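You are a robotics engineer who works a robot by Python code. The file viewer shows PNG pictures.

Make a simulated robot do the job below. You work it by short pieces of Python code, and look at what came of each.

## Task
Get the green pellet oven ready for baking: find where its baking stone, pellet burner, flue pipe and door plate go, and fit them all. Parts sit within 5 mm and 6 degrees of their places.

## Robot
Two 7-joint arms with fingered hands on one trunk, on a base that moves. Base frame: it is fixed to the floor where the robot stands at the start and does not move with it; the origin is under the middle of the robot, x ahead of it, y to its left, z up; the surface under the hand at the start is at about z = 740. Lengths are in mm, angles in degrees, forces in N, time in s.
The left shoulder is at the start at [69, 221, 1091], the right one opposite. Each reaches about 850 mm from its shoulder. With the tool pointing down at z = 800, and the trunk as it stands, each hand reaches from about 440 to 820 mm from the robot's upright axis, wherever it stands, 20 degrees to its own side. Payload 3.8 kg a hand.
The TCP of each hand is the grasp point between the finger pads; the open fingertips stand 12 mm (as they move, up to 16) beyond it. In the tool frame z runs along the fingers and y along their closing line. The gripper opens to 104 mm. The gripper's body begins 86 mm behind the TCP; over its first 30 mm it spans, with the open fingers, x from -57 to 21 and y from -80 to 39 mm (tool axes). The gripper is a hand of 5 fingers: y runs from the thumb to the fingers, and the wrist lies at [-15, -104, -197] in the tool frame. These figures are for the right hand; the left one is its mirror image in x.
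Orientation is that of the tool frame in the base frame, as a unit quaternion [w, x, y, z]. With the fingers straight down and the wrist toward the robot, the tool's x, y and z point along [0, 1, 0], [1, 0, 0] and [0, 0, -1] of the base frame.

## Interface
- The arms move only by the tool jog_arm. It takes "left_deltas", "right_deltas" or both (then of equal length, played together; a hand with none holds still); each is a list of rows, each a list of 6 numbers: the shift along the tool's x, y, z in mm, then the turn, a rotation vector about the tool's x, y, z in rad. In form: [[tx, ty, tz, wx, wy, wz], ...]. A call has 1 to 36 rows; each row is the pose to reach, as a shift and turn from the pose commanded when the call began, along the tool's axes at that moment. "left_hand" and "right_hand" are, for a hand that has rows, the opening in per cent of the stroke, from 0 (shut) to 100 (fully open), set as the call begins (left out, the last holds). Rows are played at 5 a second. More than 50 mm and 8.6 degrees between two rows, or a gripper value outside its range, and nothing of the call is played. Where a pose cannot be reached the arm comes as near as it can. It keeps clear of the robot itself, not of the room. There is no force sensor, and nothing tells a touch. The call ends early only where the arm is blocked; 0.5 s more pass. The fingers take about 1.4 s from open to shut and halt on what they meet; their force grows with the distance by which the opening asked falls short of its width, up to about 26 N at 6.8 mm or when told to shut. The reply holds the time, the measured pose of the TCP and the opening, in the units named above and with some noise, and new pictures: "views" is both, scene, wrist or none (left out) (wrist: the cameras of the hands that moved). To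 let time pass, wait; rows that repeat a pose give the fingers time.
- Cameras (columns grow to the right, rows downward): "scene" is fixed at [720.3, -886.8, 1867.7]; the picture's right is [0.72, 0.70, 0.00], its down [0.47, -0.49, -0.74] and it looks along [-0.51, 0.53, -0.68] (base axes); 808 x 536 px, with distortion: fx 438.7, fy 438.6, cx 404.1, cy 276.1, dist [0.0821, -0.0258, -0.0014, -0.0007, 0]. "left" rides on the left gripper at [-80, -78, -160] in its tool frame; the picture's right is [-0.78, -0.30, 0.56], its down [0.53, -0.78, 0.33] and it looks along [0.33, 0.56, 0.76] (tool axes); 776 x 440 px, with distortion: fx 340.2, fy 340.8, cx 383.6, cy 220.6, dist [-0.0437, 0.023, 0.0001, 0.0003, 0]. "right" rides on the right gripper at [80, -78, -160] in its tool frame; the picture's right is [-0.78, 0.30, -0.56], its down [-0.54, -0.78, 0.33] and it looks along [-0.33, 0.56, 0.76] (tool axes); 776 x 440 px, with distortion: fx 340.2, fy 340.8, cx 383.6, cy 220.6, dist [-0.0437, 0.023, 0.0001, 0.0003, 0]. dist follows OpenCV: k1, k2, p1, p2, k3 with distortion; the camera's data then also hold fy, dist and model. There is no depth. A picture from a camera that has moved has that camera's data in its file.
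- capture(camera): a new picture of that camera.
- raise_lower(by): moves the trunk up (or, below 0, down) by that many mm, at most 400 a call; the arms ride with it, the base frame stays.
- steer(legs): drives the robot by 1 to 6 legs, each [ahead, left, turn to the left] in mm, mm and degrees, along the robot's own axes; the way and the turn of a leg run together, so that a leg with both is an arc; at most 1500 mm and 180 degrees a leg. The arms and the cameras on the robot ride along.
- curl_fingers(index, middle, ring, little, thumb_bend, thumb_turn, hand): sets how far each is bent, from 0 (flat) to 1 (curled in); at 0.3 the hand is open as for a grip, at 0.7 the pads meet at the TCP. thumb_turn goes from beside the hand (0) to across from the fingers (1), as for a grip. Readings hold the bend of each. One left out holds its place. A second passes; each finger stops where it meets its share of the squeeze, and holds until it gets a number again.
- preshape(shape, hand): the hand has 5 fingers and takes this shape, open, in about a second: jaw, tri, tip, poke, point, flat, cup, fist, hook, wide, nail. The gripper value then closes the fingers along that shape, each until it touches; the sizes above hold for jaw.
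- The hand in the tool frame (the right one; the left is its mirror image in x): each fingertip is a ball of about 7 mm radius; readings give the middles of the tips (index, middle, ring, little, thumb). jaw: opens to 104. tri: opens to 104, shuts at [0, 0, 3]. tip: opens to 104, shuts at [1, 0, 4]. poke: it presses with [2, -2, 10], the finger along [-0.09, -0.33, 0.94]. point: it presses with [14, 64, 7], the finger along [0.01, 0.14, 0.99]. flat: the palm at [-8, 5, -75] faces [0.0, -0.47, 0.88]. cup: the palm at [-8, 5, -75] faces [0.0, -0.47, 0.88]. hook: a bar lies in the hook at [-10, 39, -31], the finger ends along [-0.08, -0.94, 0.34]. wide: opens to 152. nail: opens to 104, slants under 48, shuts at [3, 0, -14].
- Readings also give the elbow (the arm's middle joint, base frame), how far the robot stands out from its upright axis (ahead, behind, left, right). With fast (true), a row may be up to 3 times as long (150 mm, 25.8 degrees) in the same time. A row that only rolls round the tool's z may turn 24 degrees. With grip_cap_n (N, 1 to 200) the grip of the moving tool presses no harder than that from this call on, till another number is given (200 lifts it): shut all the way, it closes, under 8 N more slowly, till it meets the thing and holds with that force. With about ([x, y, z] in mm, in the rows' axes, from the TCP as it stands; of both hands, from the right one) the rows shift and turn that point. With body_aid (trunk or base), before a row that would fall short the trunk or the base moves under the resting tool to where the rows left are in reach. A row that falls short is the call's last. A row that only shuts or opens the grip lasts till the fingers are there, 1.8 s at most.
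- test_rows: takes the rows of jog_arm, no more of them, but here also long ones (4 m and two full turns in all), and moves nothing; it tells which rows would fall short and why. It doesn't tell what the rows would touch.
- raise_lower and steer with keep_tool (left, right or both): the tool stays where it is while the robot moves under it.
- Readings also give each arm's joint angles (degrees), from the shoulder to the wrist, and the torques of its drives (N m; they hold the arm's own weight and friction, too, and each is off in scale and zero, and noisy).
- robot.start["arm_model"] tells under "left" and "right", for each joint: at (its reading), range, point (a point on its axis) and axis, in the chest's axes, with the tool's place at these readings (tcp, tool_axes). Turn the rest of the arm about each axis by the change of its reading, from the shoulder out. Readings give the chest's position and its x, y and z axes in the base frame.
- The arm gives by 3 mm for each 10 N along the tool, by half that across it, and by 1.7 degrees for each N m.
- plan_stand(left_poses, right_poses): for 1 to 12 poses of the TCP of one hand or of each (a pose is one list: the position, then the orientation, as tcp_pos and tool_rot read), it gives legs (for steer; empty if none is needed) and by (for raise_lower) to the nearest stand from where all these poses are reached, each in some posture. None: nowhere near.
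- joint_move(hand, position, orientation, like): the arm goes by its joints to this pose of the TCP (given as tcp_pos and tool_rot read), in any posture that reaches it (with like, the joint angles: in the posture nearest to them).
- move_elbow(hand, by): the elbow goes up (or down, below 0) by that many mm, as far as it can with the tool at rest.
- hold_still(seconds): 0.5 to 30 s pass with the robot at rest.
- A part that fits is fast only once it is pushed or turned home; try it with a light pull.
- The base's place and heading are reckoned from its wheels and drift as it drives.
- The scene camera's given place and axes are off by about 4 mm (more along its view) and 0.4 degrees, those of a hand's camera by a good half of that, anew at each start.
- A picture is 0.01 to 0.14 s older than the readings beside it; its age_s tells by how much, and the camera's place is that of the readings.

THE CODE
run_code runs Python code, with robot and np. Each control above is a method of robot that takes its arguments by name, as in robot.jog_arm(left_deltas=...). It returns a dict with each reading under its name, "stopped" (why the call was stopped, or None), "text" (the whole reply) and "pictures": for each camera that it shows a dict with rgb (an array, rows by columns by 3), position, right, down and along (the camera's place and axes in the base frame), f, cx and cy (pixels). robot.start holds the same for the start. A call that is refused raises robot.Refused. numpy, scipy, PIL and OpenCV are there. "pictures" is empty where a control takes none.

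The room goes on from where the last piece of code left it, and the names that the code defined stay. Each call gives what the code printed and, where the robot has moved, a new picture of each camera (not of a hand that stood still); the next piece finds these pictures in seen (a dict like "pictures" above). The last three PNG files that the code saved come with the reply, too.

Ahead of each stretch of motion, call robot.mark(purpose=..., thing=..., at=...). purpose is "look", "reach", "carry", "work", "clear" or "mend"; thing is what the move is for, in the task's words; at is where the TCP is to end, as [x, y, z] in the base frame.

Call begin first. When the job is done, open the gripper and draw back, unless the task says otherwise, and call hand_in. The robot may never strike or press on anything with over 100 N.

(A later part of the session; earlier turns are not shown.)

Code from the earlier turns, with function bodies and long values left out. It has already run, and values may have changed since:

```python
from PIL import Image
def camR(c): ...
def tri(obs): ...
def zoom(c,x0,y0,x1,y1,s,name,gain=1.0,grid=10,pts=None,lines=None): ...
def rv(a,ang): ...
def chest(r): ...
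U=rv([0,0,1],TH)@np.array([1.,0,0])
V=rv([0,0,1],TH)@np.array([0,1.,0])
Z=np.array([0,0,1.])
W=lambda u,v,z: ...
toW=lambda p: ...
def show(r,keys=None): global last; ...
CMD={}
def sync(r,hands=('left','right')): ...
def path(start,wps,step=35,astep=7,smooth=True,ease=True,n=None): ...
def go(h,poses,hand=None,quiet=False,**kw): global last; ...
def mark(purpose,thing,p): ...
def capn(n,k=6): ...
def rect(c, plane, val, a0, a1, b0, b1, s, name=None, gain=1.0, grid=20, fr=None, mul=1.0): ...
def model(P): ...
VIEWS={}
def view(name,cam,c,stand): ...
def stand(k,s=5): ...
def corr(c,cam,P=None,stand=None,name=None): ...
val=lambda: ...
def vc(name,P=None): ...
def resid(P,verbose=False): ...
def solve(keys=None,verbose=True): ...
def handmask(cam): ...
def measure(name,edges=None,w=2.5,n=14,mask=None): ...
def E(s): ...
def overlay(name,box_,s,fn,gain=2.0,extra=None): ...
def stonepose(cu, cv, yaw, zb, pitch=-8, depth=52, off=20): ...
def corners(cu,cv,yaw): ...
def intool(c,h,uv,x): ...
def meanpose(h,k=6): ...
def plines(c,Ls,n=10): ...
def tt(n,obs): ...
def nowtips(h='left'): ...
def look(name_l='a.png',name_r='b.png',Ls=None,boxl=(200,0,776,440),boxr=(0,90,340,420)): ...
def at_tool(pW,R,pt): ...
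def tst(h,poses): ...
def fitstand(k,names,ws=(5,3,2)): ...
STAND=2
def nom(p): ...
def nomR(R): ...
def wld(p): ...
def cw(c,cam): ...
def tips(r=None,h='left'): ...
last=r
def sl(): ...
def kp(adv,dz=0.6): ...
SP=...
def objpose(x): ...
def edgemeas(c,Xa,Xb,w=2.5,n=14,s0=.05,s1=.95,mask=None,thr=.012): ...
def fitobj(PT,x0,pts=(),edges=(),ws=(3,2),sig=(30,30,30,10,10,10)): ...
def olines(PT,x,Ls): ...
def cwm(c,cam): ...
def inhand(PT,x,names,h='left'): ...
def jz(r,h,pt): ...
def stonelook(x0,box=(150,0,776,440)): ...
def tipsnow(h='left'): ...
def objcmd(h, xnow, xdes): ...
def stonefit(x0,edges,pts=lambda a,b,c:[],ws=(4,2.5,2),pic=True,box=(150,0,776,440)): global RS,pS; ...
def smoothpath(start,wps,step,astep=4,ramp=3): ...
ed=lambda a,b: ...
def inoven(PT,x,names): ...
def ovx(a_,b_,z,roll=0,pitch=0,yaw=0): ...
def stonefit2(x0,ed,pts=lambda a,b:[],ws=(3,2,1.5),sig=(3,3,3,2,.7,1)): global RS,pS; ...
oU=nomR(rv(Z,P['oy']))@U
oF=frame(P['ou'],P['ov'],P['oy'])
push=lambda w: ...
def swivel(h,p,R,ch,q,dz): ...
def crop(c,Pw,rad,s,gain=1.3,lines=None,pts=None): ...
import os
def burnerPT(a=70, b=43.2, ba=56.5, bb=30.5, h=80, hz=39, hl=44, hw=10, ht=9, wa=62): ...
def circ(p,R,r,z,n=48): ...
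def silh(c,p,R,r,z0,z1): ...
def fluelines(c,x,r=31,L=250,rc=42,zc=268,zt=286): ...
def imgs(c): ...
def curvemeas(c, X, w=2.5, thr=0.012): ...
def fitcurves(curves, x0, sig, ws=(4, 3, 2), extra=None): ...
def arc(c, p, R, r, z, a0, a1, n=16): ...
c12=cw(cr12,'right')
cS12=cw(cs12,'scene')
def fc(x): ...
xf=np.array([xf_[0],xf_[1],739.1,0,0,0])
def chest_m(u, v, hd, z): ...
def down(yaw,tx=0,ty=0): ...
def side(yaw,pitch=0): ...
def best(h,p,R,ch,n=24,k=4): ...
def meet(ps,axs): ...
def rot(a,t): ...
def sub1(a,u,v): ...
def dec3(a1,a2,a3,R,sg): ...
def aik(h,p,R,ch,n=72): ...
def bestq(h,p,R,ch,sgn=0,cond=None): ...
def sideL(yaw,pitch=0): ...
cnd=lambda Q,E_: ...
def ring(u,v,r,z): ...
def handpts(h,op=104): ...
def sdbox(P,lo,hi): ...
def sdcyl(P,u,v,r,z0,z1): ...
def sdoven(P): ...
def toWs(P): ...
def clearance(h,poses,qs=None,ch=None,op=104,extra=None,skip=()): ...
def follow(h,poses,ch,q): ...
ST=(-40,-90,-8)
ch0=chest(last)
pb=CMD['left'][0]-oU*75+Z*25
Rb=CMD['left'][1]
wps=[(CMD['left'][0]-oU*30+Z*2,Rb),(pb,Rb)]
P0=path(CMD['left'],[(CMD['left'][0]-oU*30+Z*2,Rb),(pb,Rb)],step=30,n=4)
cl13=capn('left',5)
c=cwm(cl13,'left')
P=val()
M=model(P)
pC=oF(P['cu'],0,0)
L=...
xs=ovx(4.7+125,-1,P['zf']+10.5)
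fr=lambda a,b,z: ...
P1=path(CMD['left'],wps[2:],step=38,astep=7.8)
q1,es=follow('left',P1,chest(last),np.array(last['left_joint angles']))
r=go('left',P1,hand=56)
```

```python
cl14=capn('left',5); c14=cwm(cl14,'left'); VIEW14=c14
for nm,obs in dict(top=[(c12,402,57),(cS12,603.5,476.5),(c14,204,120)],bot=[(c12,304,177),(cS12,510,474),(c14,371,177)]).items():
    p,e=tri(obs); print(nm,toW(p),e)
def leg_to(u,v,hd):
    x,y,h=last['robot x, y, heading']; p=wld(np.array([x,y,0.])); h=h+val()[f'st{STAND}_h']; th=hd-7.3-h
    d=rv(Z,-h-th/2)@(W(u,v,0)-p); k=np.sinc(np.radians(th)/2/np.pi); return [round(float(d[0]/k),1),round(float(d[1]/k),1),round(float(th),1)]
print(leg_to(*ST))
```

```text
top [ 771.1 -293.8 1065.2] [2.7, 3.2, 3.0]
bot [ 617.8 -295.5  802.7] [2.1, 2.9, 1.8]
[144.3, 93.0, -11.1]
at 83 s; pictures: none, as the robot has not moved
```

```python
r=robot.steer(legs=[leg_to(*ST)]); show(r); sync(r)
cl15=capn('left',5); cr15=capn('right',5); cs15=capn('scene',4)
zoom(cl15,0,0,776,440,2,'a.png',1.3); zoom(cr15,0,0,776,440,2,'b.png',1.3)
for n in ('r0','r1','r8','l1'): print(n,VIEWS[n]['edges'])
```

```text
t 85.2 stopped None
left tcpW [ 502.4  -58.9 1100. ] open 58.0 q [90.5, 47.0, -78.3, 93.0, 99.7, -64.3, -18.1] elbowW [ 266.6  286.5 1239.5]
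right tcpW [ 395.4 -336.8 1248.1] open 103.6 q [92.5, 52.2, -53.5, 114.1, -108.3, 103.4, -127.6] elbowW [ 122.7 -551.3 1262.7]
base [-44.0, -84.2, -15.3] out [598.0, 381.0, 488.0, 514.0] chest [-62.0, -80.7, 1247.0] [0.0513, -0.0132, 0.9986] travel [-318.0, 138.0]
r0 [('dBL', 'dBR'), ('dBL', 'dEL'), ('dEL', 'dTL'), ('dTL', 'dTR'), ('dTR', 'dER'), ('dER', 'dBR'), ('sFL', 'sFR'), ('sFR', 'sNR'), ('bNL', 'bFL'), ('bNL', 'bNR'), ('bFL', 'bFR'), ('bNR', 'bFR')]
r1 [('dBL', 'dBR'), ('dBL', 'dEL'), ('dEL', 'dTL'), ('dTL', 'dTR'), ('dTR', 'dER'), ('dER', 'dBR'), ('sFL', 'sFR'), ('sNL', 'sFL'), ('sNL', 'sNR'), ('sFR', 'sNR'), ('tL', 'tR')]
r8 [('dBL', 'dBR'), ('dBL', 'dEL'), ('dEL', 'dTL'), ('dTL', 'dTR'), ('dTR', 'dER'), ('dER', 'dBR'), ('sNL', 'sNR'), ('sFR', 'sNR', 0.55, 0.95), ('sFL', 'sFR', 0.1, 0.7), ('bNL', 'bFL'), ('bFL', 'bFR'), ('bNR', 'bFR'), ('tL', 'tR')]
l1 [('dBL', 'dBR'), ('dBL', 'dEL'), ('dEL', 'dTL'), ('dTL', 'dTR'), ('dTR', 'dER'), ('dER', 'dBR'), ('sFL', 'sFR'), ('sNL', 'sFL'), ('sNL', 'sNR'), ('hBL', 'hBR'), ('hFR', 'hBR'), ('hFL', 'hFR'), ('roofBL', 'roofBR'), ('roofBR', 'eaveBR'), ('roofFL', 'roofFR'), ('tL', 'tR'), ('ledgeTL', 'ledgeTR')]
at 85 s; pictures: scene, right, left, a.png, b.png
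```

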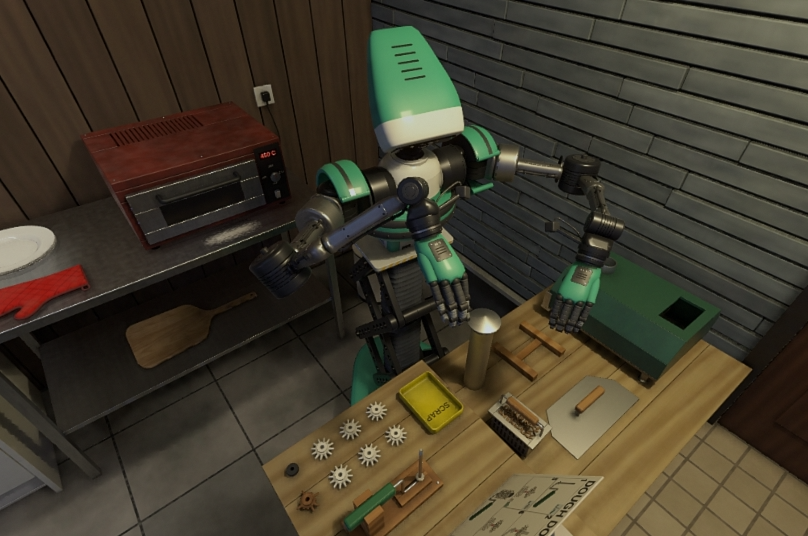

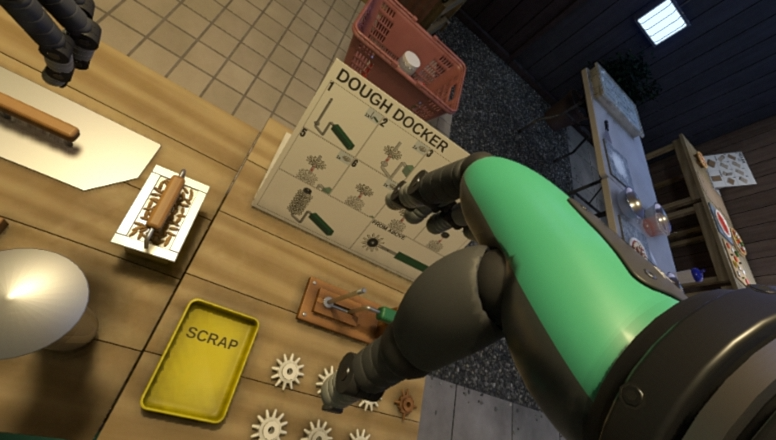

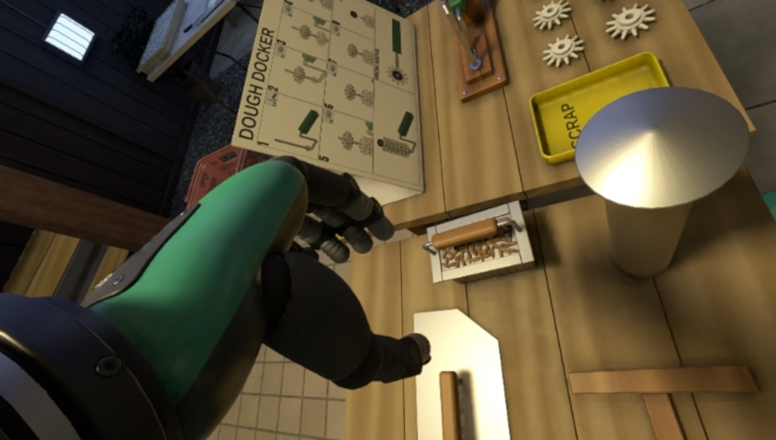

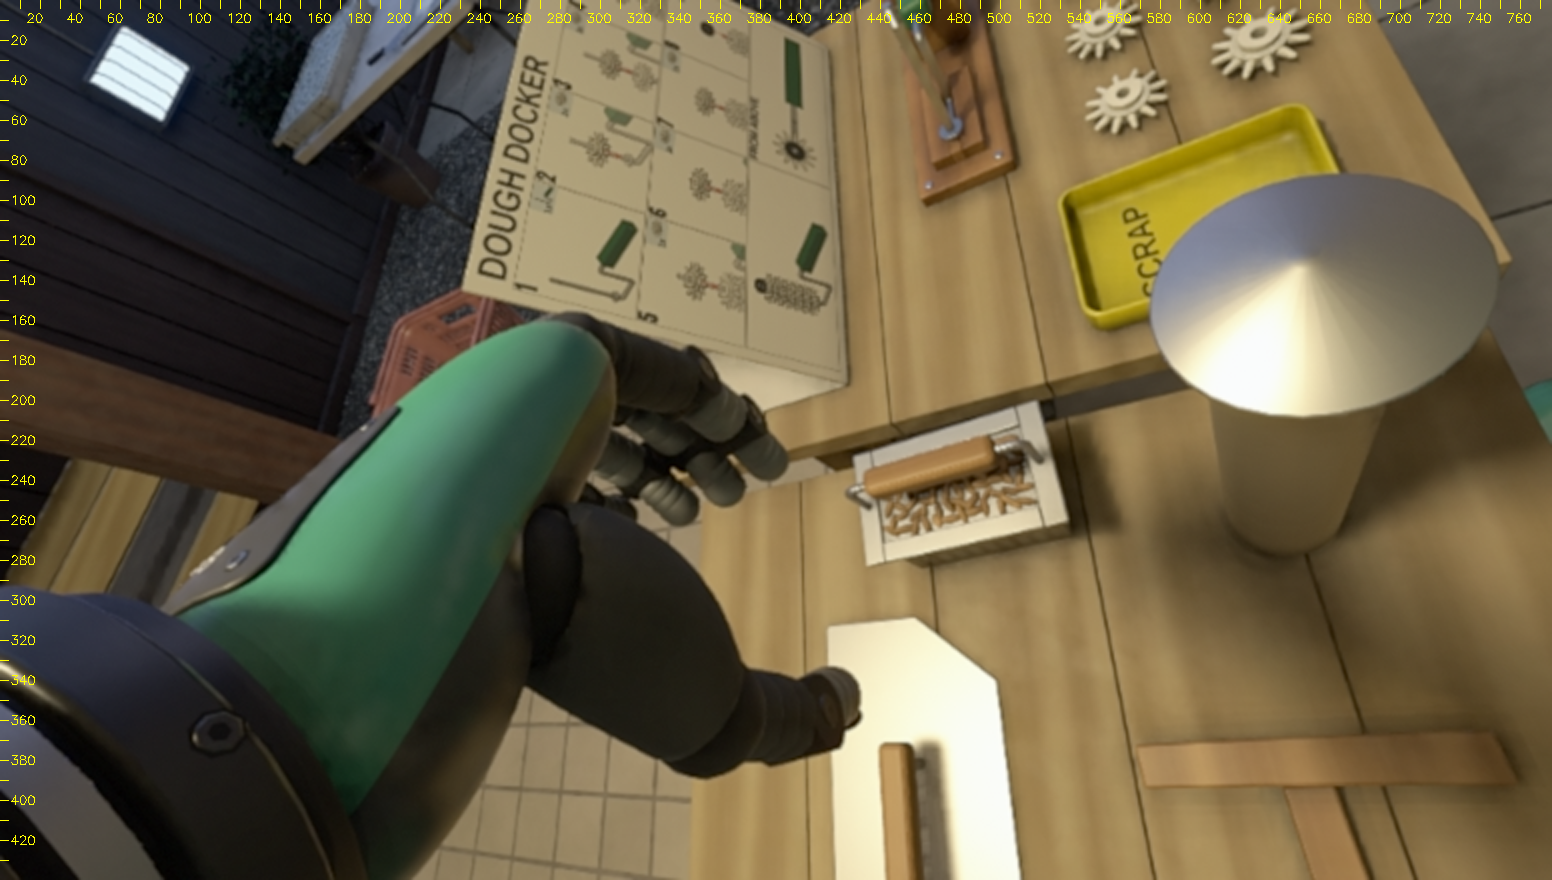

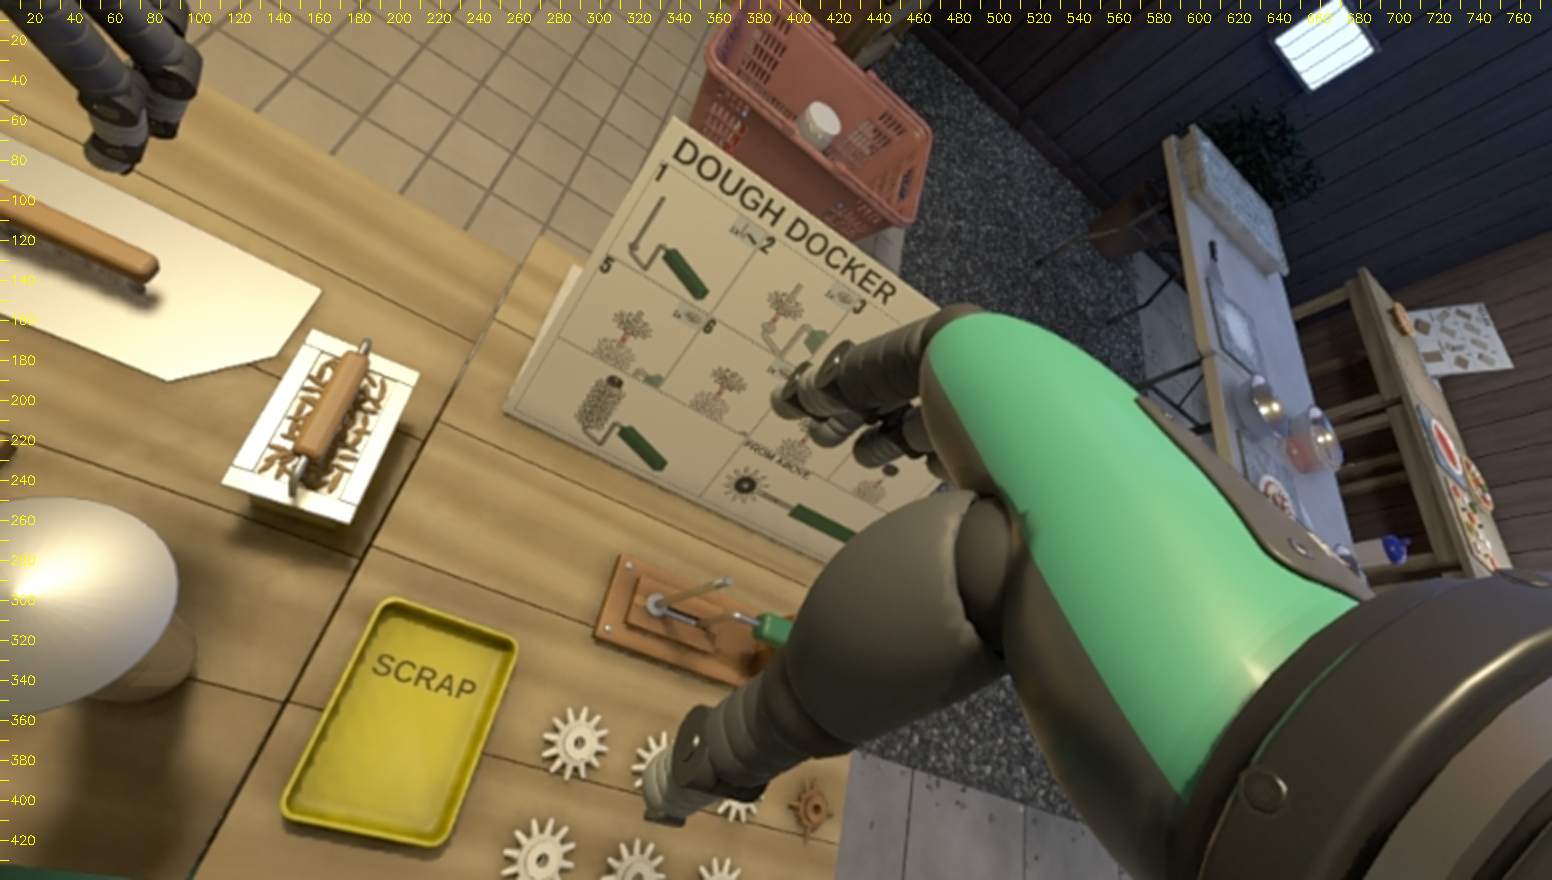

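```python
stand(3,4); view('l15','left',cl15,3); view('r15','right',cr15,3)
VIEWS['l15']['edges']=E('dBR-dBL-.3-.5 dBR-dER dER-dTR dTR-dTL-.05-.6 bNL-bFL bNL-bNR bFL-bFR-.05-.4')
VIEWS['r15']['edges']=E('dBR-dBL-.05-.6 dBR-dER dER-dTR dTR-dTL-.05-.5 bNL-bFL bNL-bNR bFL-bFR bNR-bFR')
fitstand(3,['l15','r15']); STAND=3
c15=vc('l15'); cR15=vc('r15'); P=val(); xb=np.array([P['bu'],P['bv'],P['bz'],0,0,P['by']]); BP=burnerPT(hl=40,hz=39.5,ht=10)
DH=[[W(611.3+a,40+b,792+0) for a,b in ((-10,-55),(10,-55),(10,55),(-10,55),(-10,-55))]]
zoom(c15,400,70,776,440,4,'a.png',1.3,lines=plines(c15,olines(BP,xb,['fNR fNL fFL fFR fNR','bNL bFL','WN wN wF WF','hNR hFR','hNL hFL'])+fluelines(c15,xf,29.8,250,43.6,275.7,292)+DH+[[model(P)[k] for k in 'dBL dBR dER dTR dTL'.split()]],3))
zoom(cR15,0,80,250,370,4,'b.png',1.0,lines=plines(cR15,olines(BP,xb,['fNR fNL fFL fFR fNR','bNL bNR','WN wN wF WF','hNR hFR','hNL hFL'])+fluelines(cR15,xf,29.8,250,43.6,275.7,292)+DH+[[model(P)[k] for k in 'dBL dBR dER dTR dTL'.split()]],3))
```

```text
{'st3_x': -0.71, 'st3_y': 0.71, 'st3_h': -0.04, 'l15_t0': -0.23, 'l15_t1': 0.27, 'l15_t2': -0.08, 'l15_r0': -0.14, 'l15_r1': -0.07, 'l15_r2': 0.06, 'r15_t0': 0.15, 'r15_t1': 0.32, 'r15_t2': 0.03, 'r15_r0': -0.11, 'r15_r1': 0.05, 'r15_r2': -0.05}
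at 85 s; pictures: a.png, b.png
```

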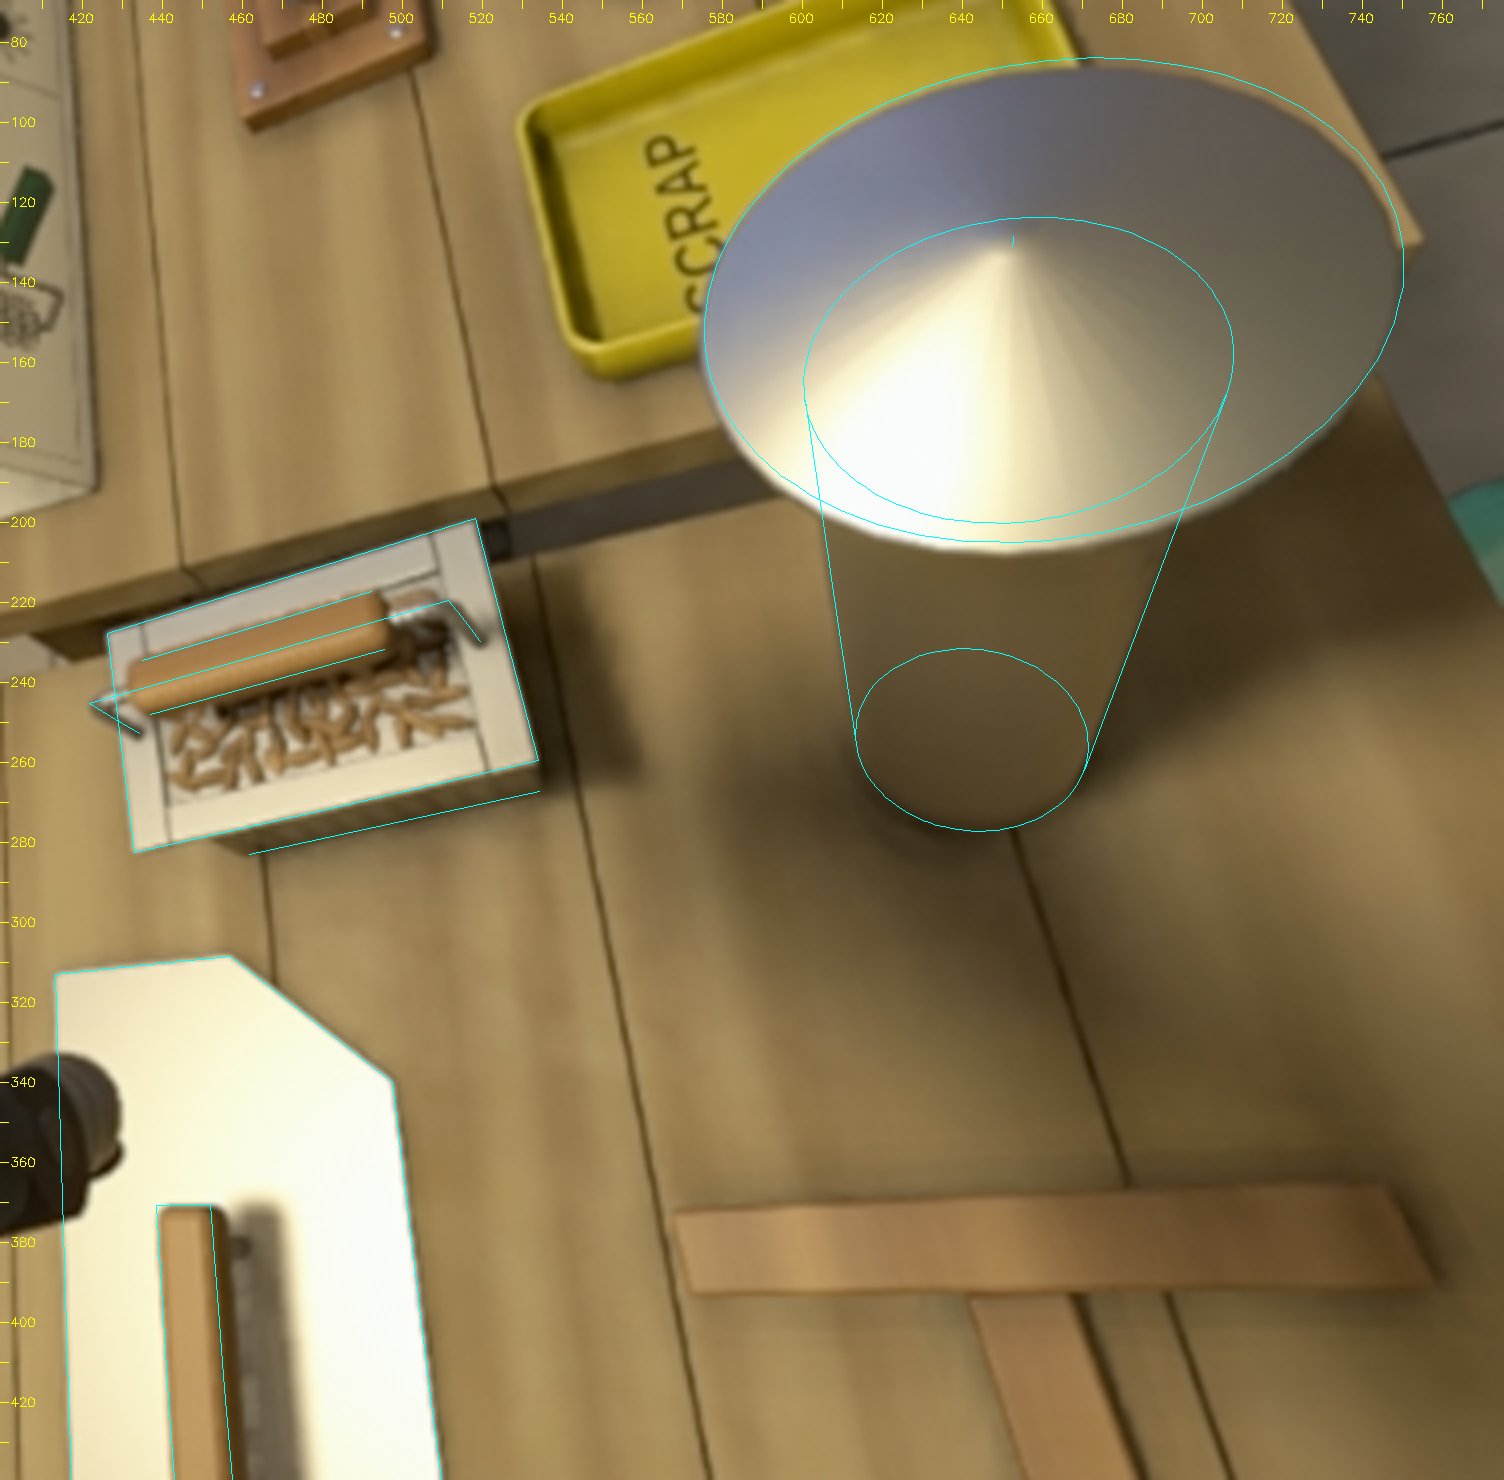

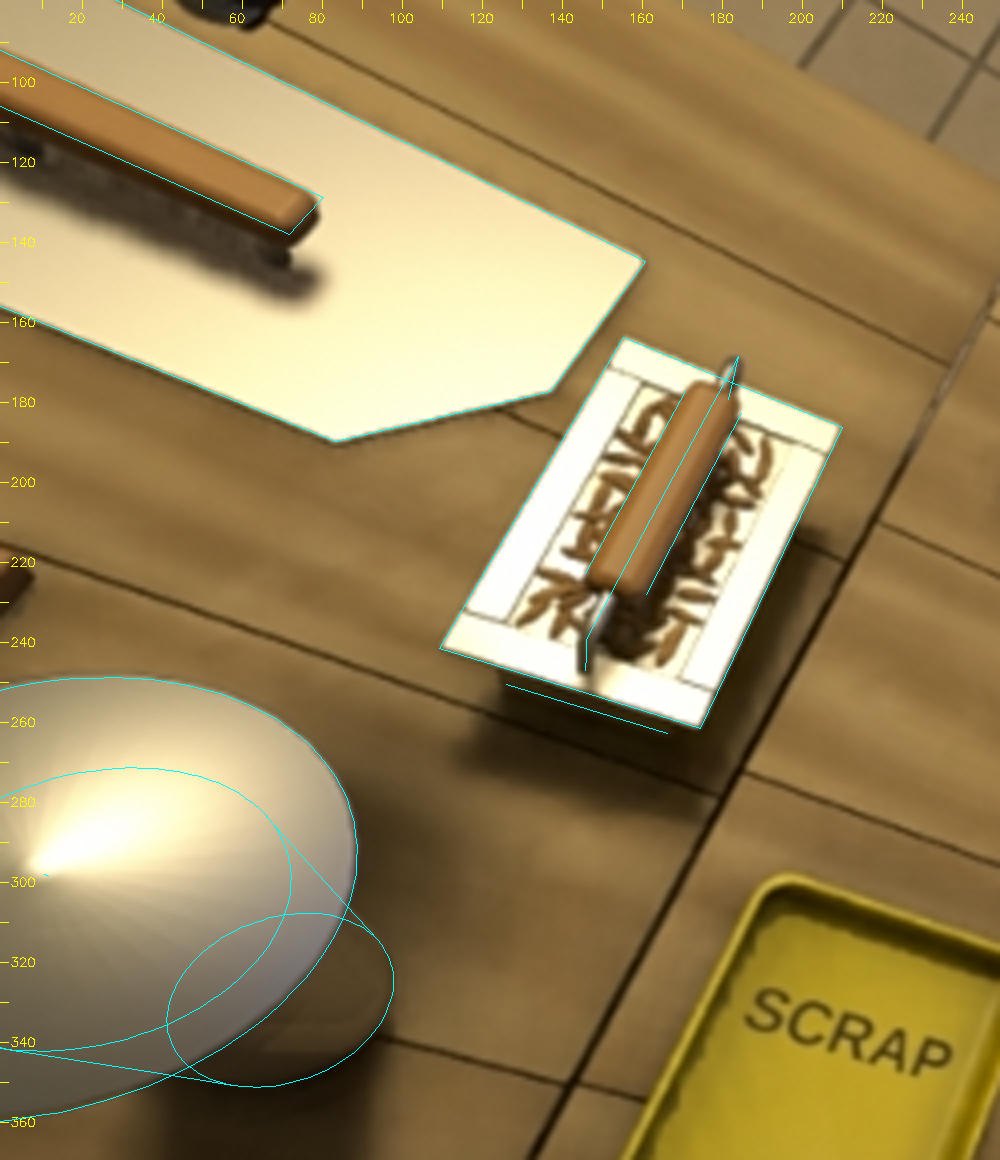

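```python
chF=chest(last); qn=np.array(last['left_joint angles'])
Rg=nomR(down(P['by']-90)); pc=nom(objpose(xb)[0]+Z*39.5); pg=pc-Rg@np.array([3,-.5,1.0])
P2=smoothpath(CMD['left'],[(pg+Z*150+V*25-U*3,nomR(down(-84))),(pg+Z*70,Rg),(pg+Z*30,Rg),(pg,Rg)],step=36,astep=6,ramp=2)
q2,es=follow('left',P2,chF,qn); print(len(P2),q2[-1],es.max(),clearance('left',P2,q2,chF,op=58),tst('left',P2))
for p,R in P2: print(toW(p))
```

```text
11 [ 70.7  11.3 -81.4  45.  103.2 -53.9 -58.5] 0.02492184347277424 {'table': (110, 10, 'hand1'), 'bench': (54, 10, 'hand1'), 'card': (59, 7, 'hand6'), 'flue': (36, 9, 'hand18'), 'burner': (27, 10, 'hand1'), 'door': (111, 10, 'hand4')} every row is in reach
[ 505.1  -66.2 1096.2]
[ 511.7  -83.2 1086. ]
[ 521.3 -108.6 1067. ]
[ 529.2 -131.4 1044.2]
[ 534.3 -150.4 1017.5]
[ 536.2 -165.   987.7]
[ 537.5 -175.8  956.4]
[ 537.9 -179.1  923.4]
[ 537.9 -179.1  890.2]
[ 537.9 -179.1  869.3]
[ 537.9 -179.1  860.7]
at 85 s; pictures: scene
```

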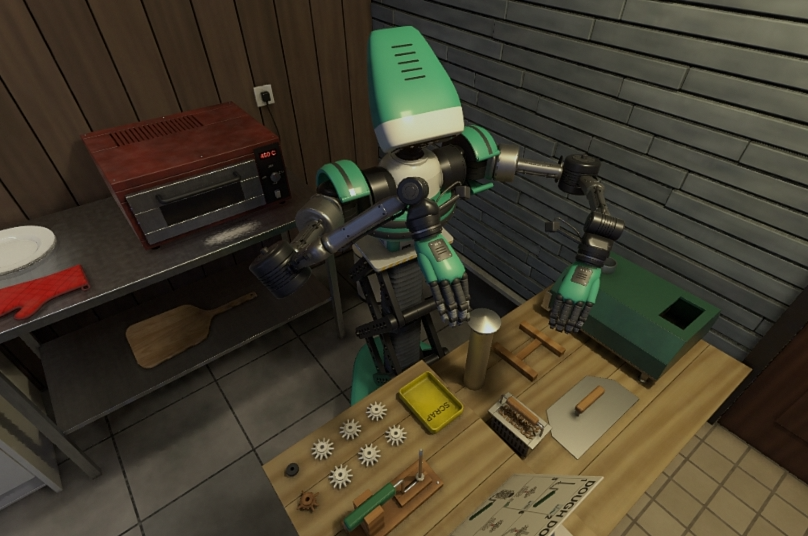

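```python
pg=pc-Rg@np.array([3,-.5,-.5])
P2=smoothpath(CMD['left'],[(pg+Z*150+V*25-U*1,nomR(down(-84))),(pg+Z*70,Rg),(pg+Z*30,Rg),(pg,Rg)],step=36,astep=6,ramp=2)
mark('reach','pellet burner',pg)
r=go('left',P2); tips(r); cl16=capn('left',4); c=cwm(cl16,'left')
zoom(c,250,100,650,440,3.5,'a.png',1.3,lines=plines(c,olines(BP,xb,['fNR fNL fFL fFR fNR','WN wN wF WF','hNR hFR','hNL hFL']),6))
```

```text
left t 87.8 stopped None tcpW [ 535.8 -179.6  859.2] err [-2.1 -0.4  0. ] angerr [-0.2 -0.1  0.2] open 59.3
   q [70.1, 11.9, -81.1, 46.0, 102.6, -53.3, -58.0] tq [17.92, -0.57, 5.11, 3.36, 0.53, 0.64, 0.07] elbow [ 292.5  119.8 1137.4] out [645.0, 381.0, 359.0, 515.0]
open 59.3 [[-6.4, 35.2, 4.4], [11.5, 35.7, 4.6], [27.3, 37.5, 0.3], [41.5, 37.2, -12.0], [0.5, -39.6, 3.3]] [0.48, 0.48, 0.47, 0.48, 0.47, 1.0]
[[ 530.6 -214.9  854.9]
 [ 548.5 -214.3  854.8]
 [ 564.3 -215.2  859.1]
 [ 578.5 -214.   871.4]
 [ 532.9 -139.8  855.7]]
at 88 s; pictures: scene, left, a.png
```

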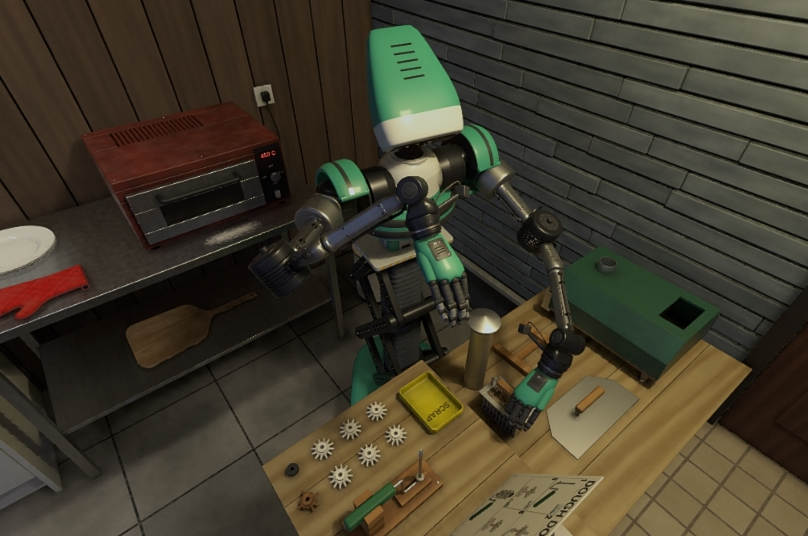

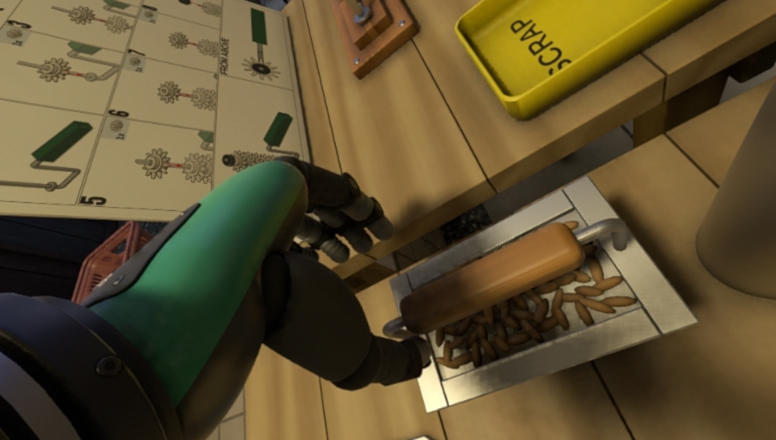

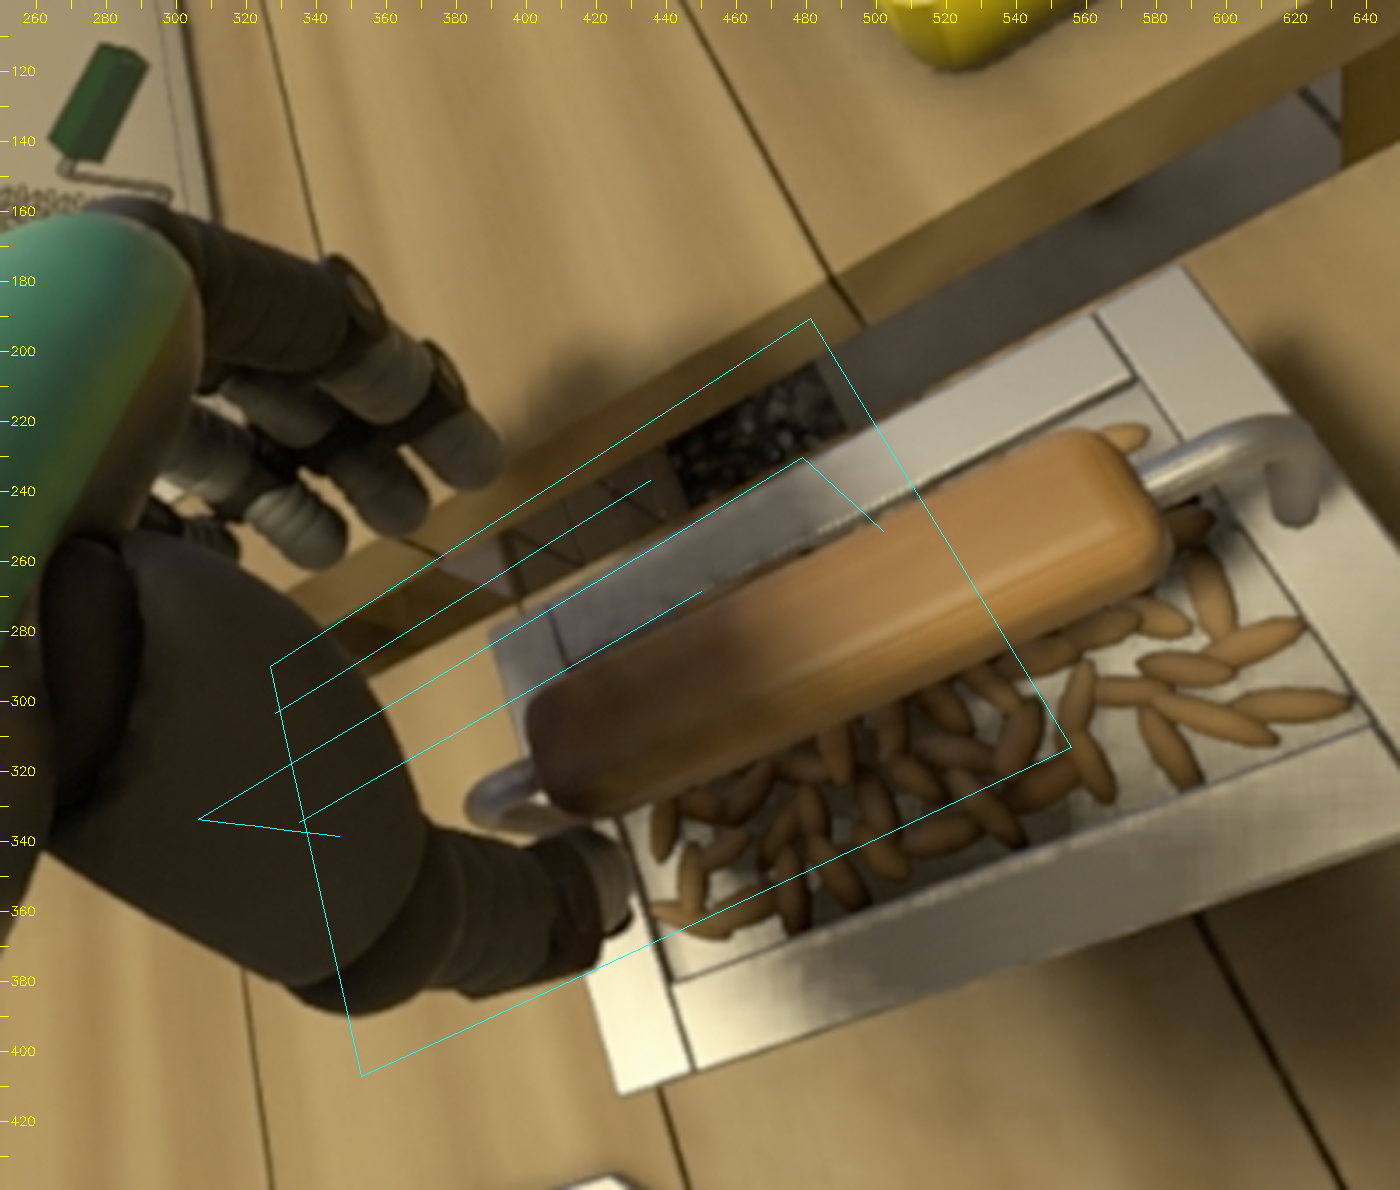

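```python
cs16=capn('scene',6); cr16=capn('right',5); cl16=capn('left',5)
zoom(cs15,440,290,660,480,3.6,'_1.png',1.4); zoom(cs16,440,290,660,480,3.6,'_2.png',1.4)
Image.fromarray(np.hstack([np.array(Image.open(f)) for f in ('_1.png','_2.png')])).save('a.png'); os.remove('_1.png'); os.remove('_2.png')
zoom(cr16,0,0,400,440,3,'b.png',1.1)
c=cwm(cl16,'left')
xb2=fitobj(BP,xb+[-65,0,0,0,0,0],pts=[(c,'fNR',587.5,175.5),(c,'fNL',697,321),(c,'fFL',426.5,412),(c,'fFR',389,280)],edges=[(c,'fNL','fFL'),(c,'fNL','fNR'),(c,'fNR','fFR',.05,.4)],sig=(30,30,2,1,1,15))
print(xb)
```

```text
pose [487.5, -157.84, 818.22, 0.02, 0.67, -0.01] sd [0.17, 0.14, 0.52, 0.61, 0.55, 0.15] rms 0.87 n 54
[ 539.9 -178.3  820.2    0.     0.     3.2]
at 88 s; pictures: a.png, b.png
```

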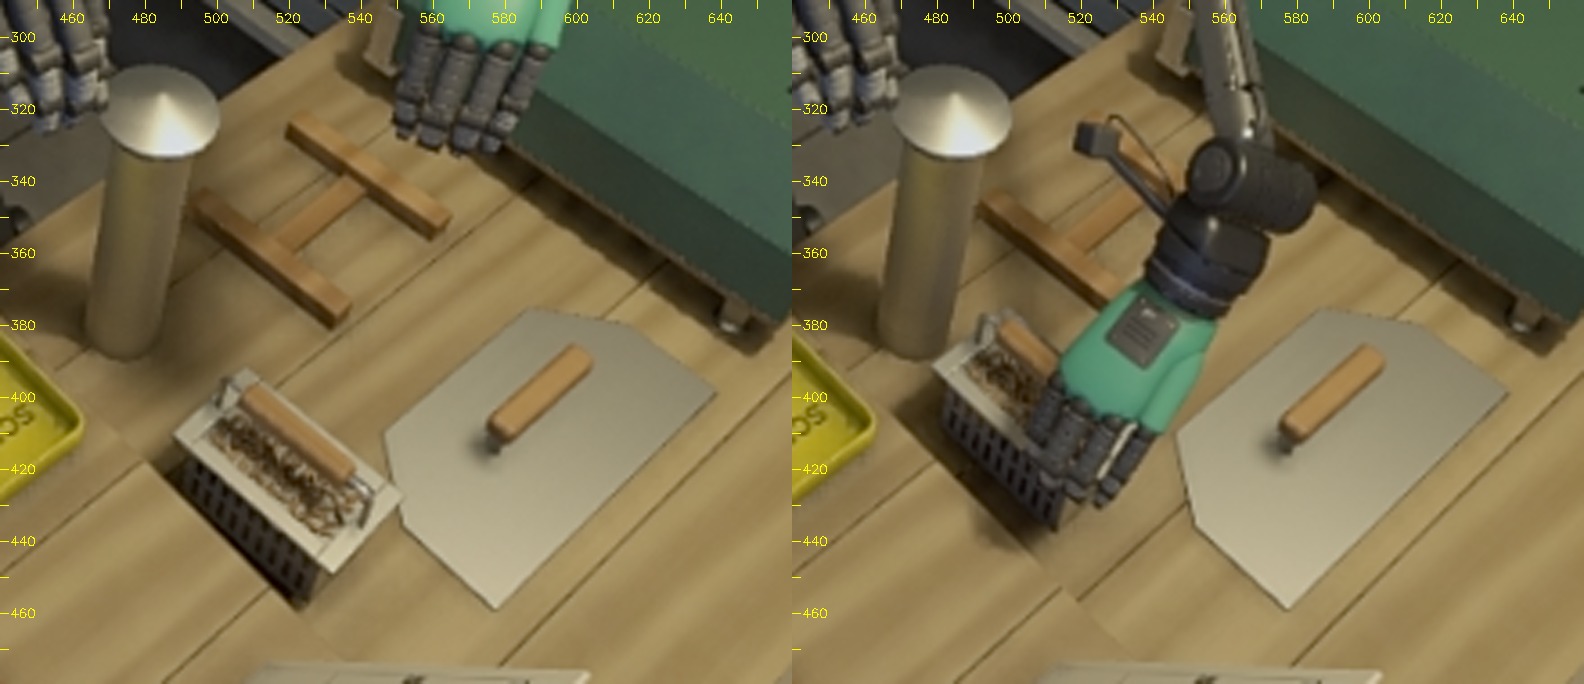

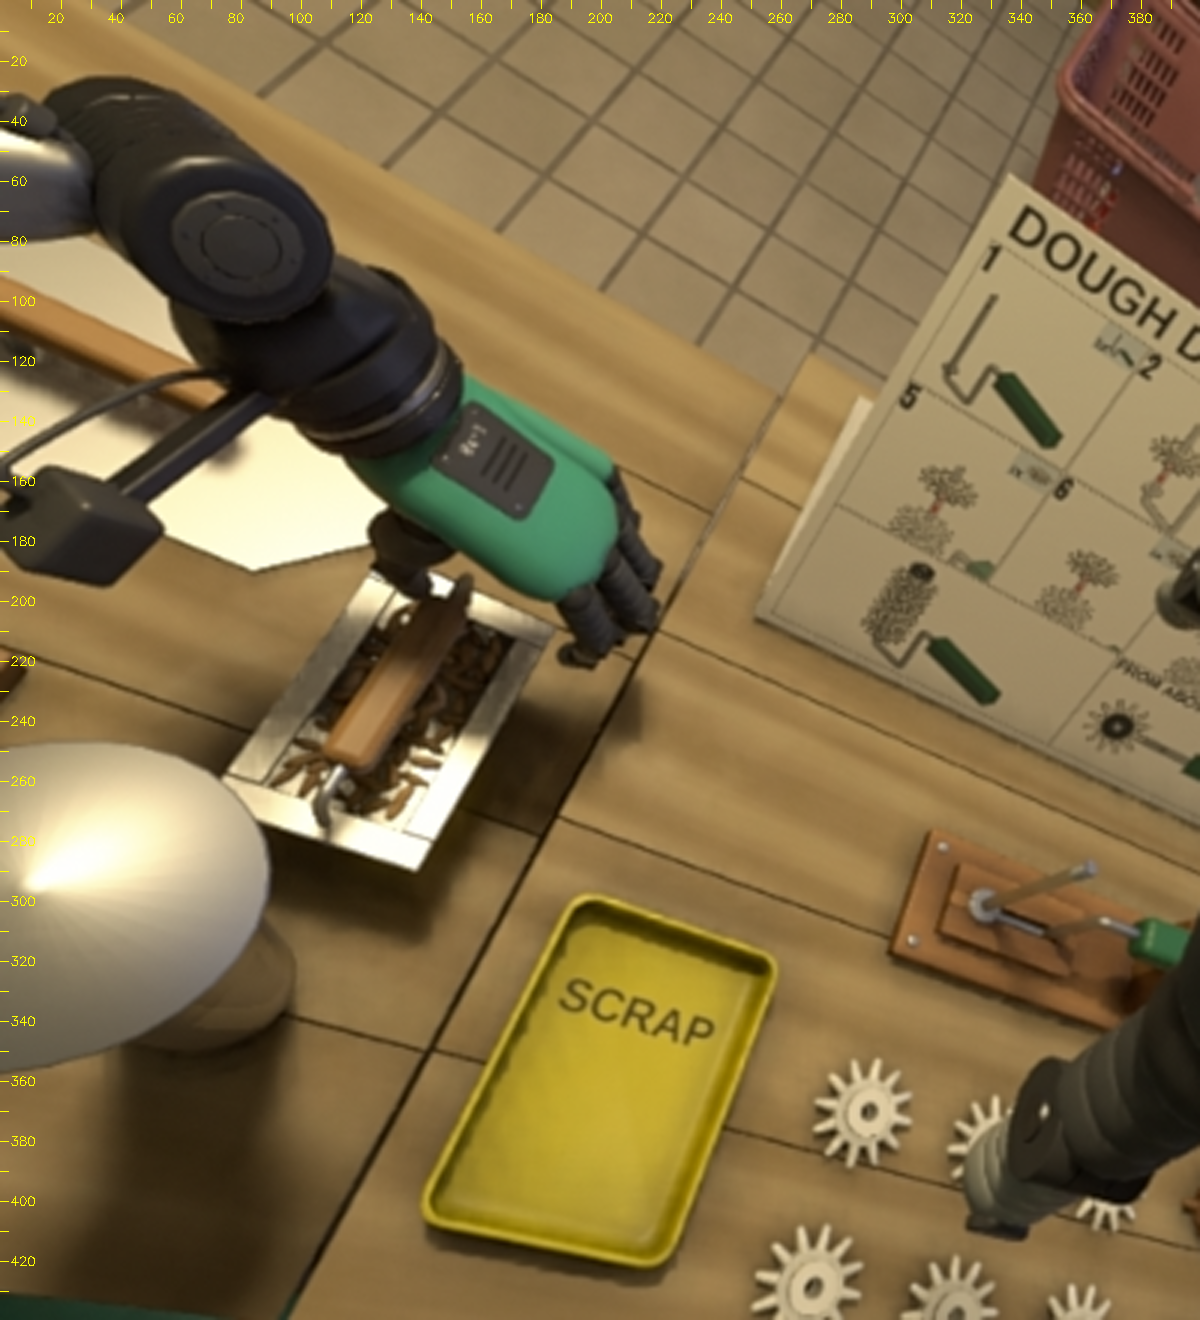

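```python
cS16=cw(cs16,'scene'); cR16=cwm(cr16,'right'); pm,Rm=meanpose('left')
p,e=tri([(cR16,25,174),(cS16,524.7,328.3)]); print('camera box middle',toW(p),e,'in tool',Rm.T@(nom(p)-pm),'dist to right cam',np.linalg.norm(p-cR16['position']))
pb_=p
def boxl(p,R,h):
    C=[p+R@(np.array(s)*h) for s in [(-1,-1,-1),(1,-1,-1),(1,1,-1),(-1,1,-1),(-1,-1,1),(1,-1,1),(1,1,1),(-1,1,1)]]
    return [[C[i] for i in L] for L in ((0,1,2,3,0),(4,5,6,7,4),(0,4),(1,5),(2,6),(3,7))]
Lb=boxl(pb_,camR(c),np.array([15,15,12]))
zoom(cR16,0,120,120,230,7,'a.png',1.6,lines=plines(cR16,Lb,3))
xb2=fitobj(BP,xb2,edges=[(c,'fNL','fFL'),(c,'fNL','fNR'),(c,'fNR','fFR',.05,.4),(c,'fFL','fFR',.02,.15),(cR16,'fNR','fFR'),(cR16,'fNL','fNR'),(cR16,'fNL','fFL',.05,.7)],sig=(30,30,2,.3,.3,15))
zoom(c,370,150,720,430,4,'b.png',1.3,lines=plines(c,olines(BP,xb2,['fNR fNL fFL fFR fNR','WN wN wF WF','hNR hFR','hNL hFL','HNL HFL']),6)); tipsnow()
```

```text
camera box middle [ 445.7  -98.6 1031.6] [0.2, 0.2] in tool [ -84.6  -86.5 -172.7] dist to right cam 422.12305062836094
pose [487.41, -157.82, 817.95, -0.04, 0.68, 0.1] sd [0.11, 0.11, 0.42, 0.27, 0.28, 0.14] rms 0.62 n 84
tool [[-5.0, 35.0, 4.0], [12.0, 35.0, 4.0], [28.0, 36.0, 0.0], [43.0, 37.0, -12.0], [2.0, -41.0, 3.0]] W [[532.0, -216.0, 855.0], [549.0, -215.0, 855.0], [565.0, -215.0, 859.0], [580.0, -215.0, 871.0], [534.0, -140.0, 856.0]]
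at 88 s; pictures: scene, a.png, b.png
```

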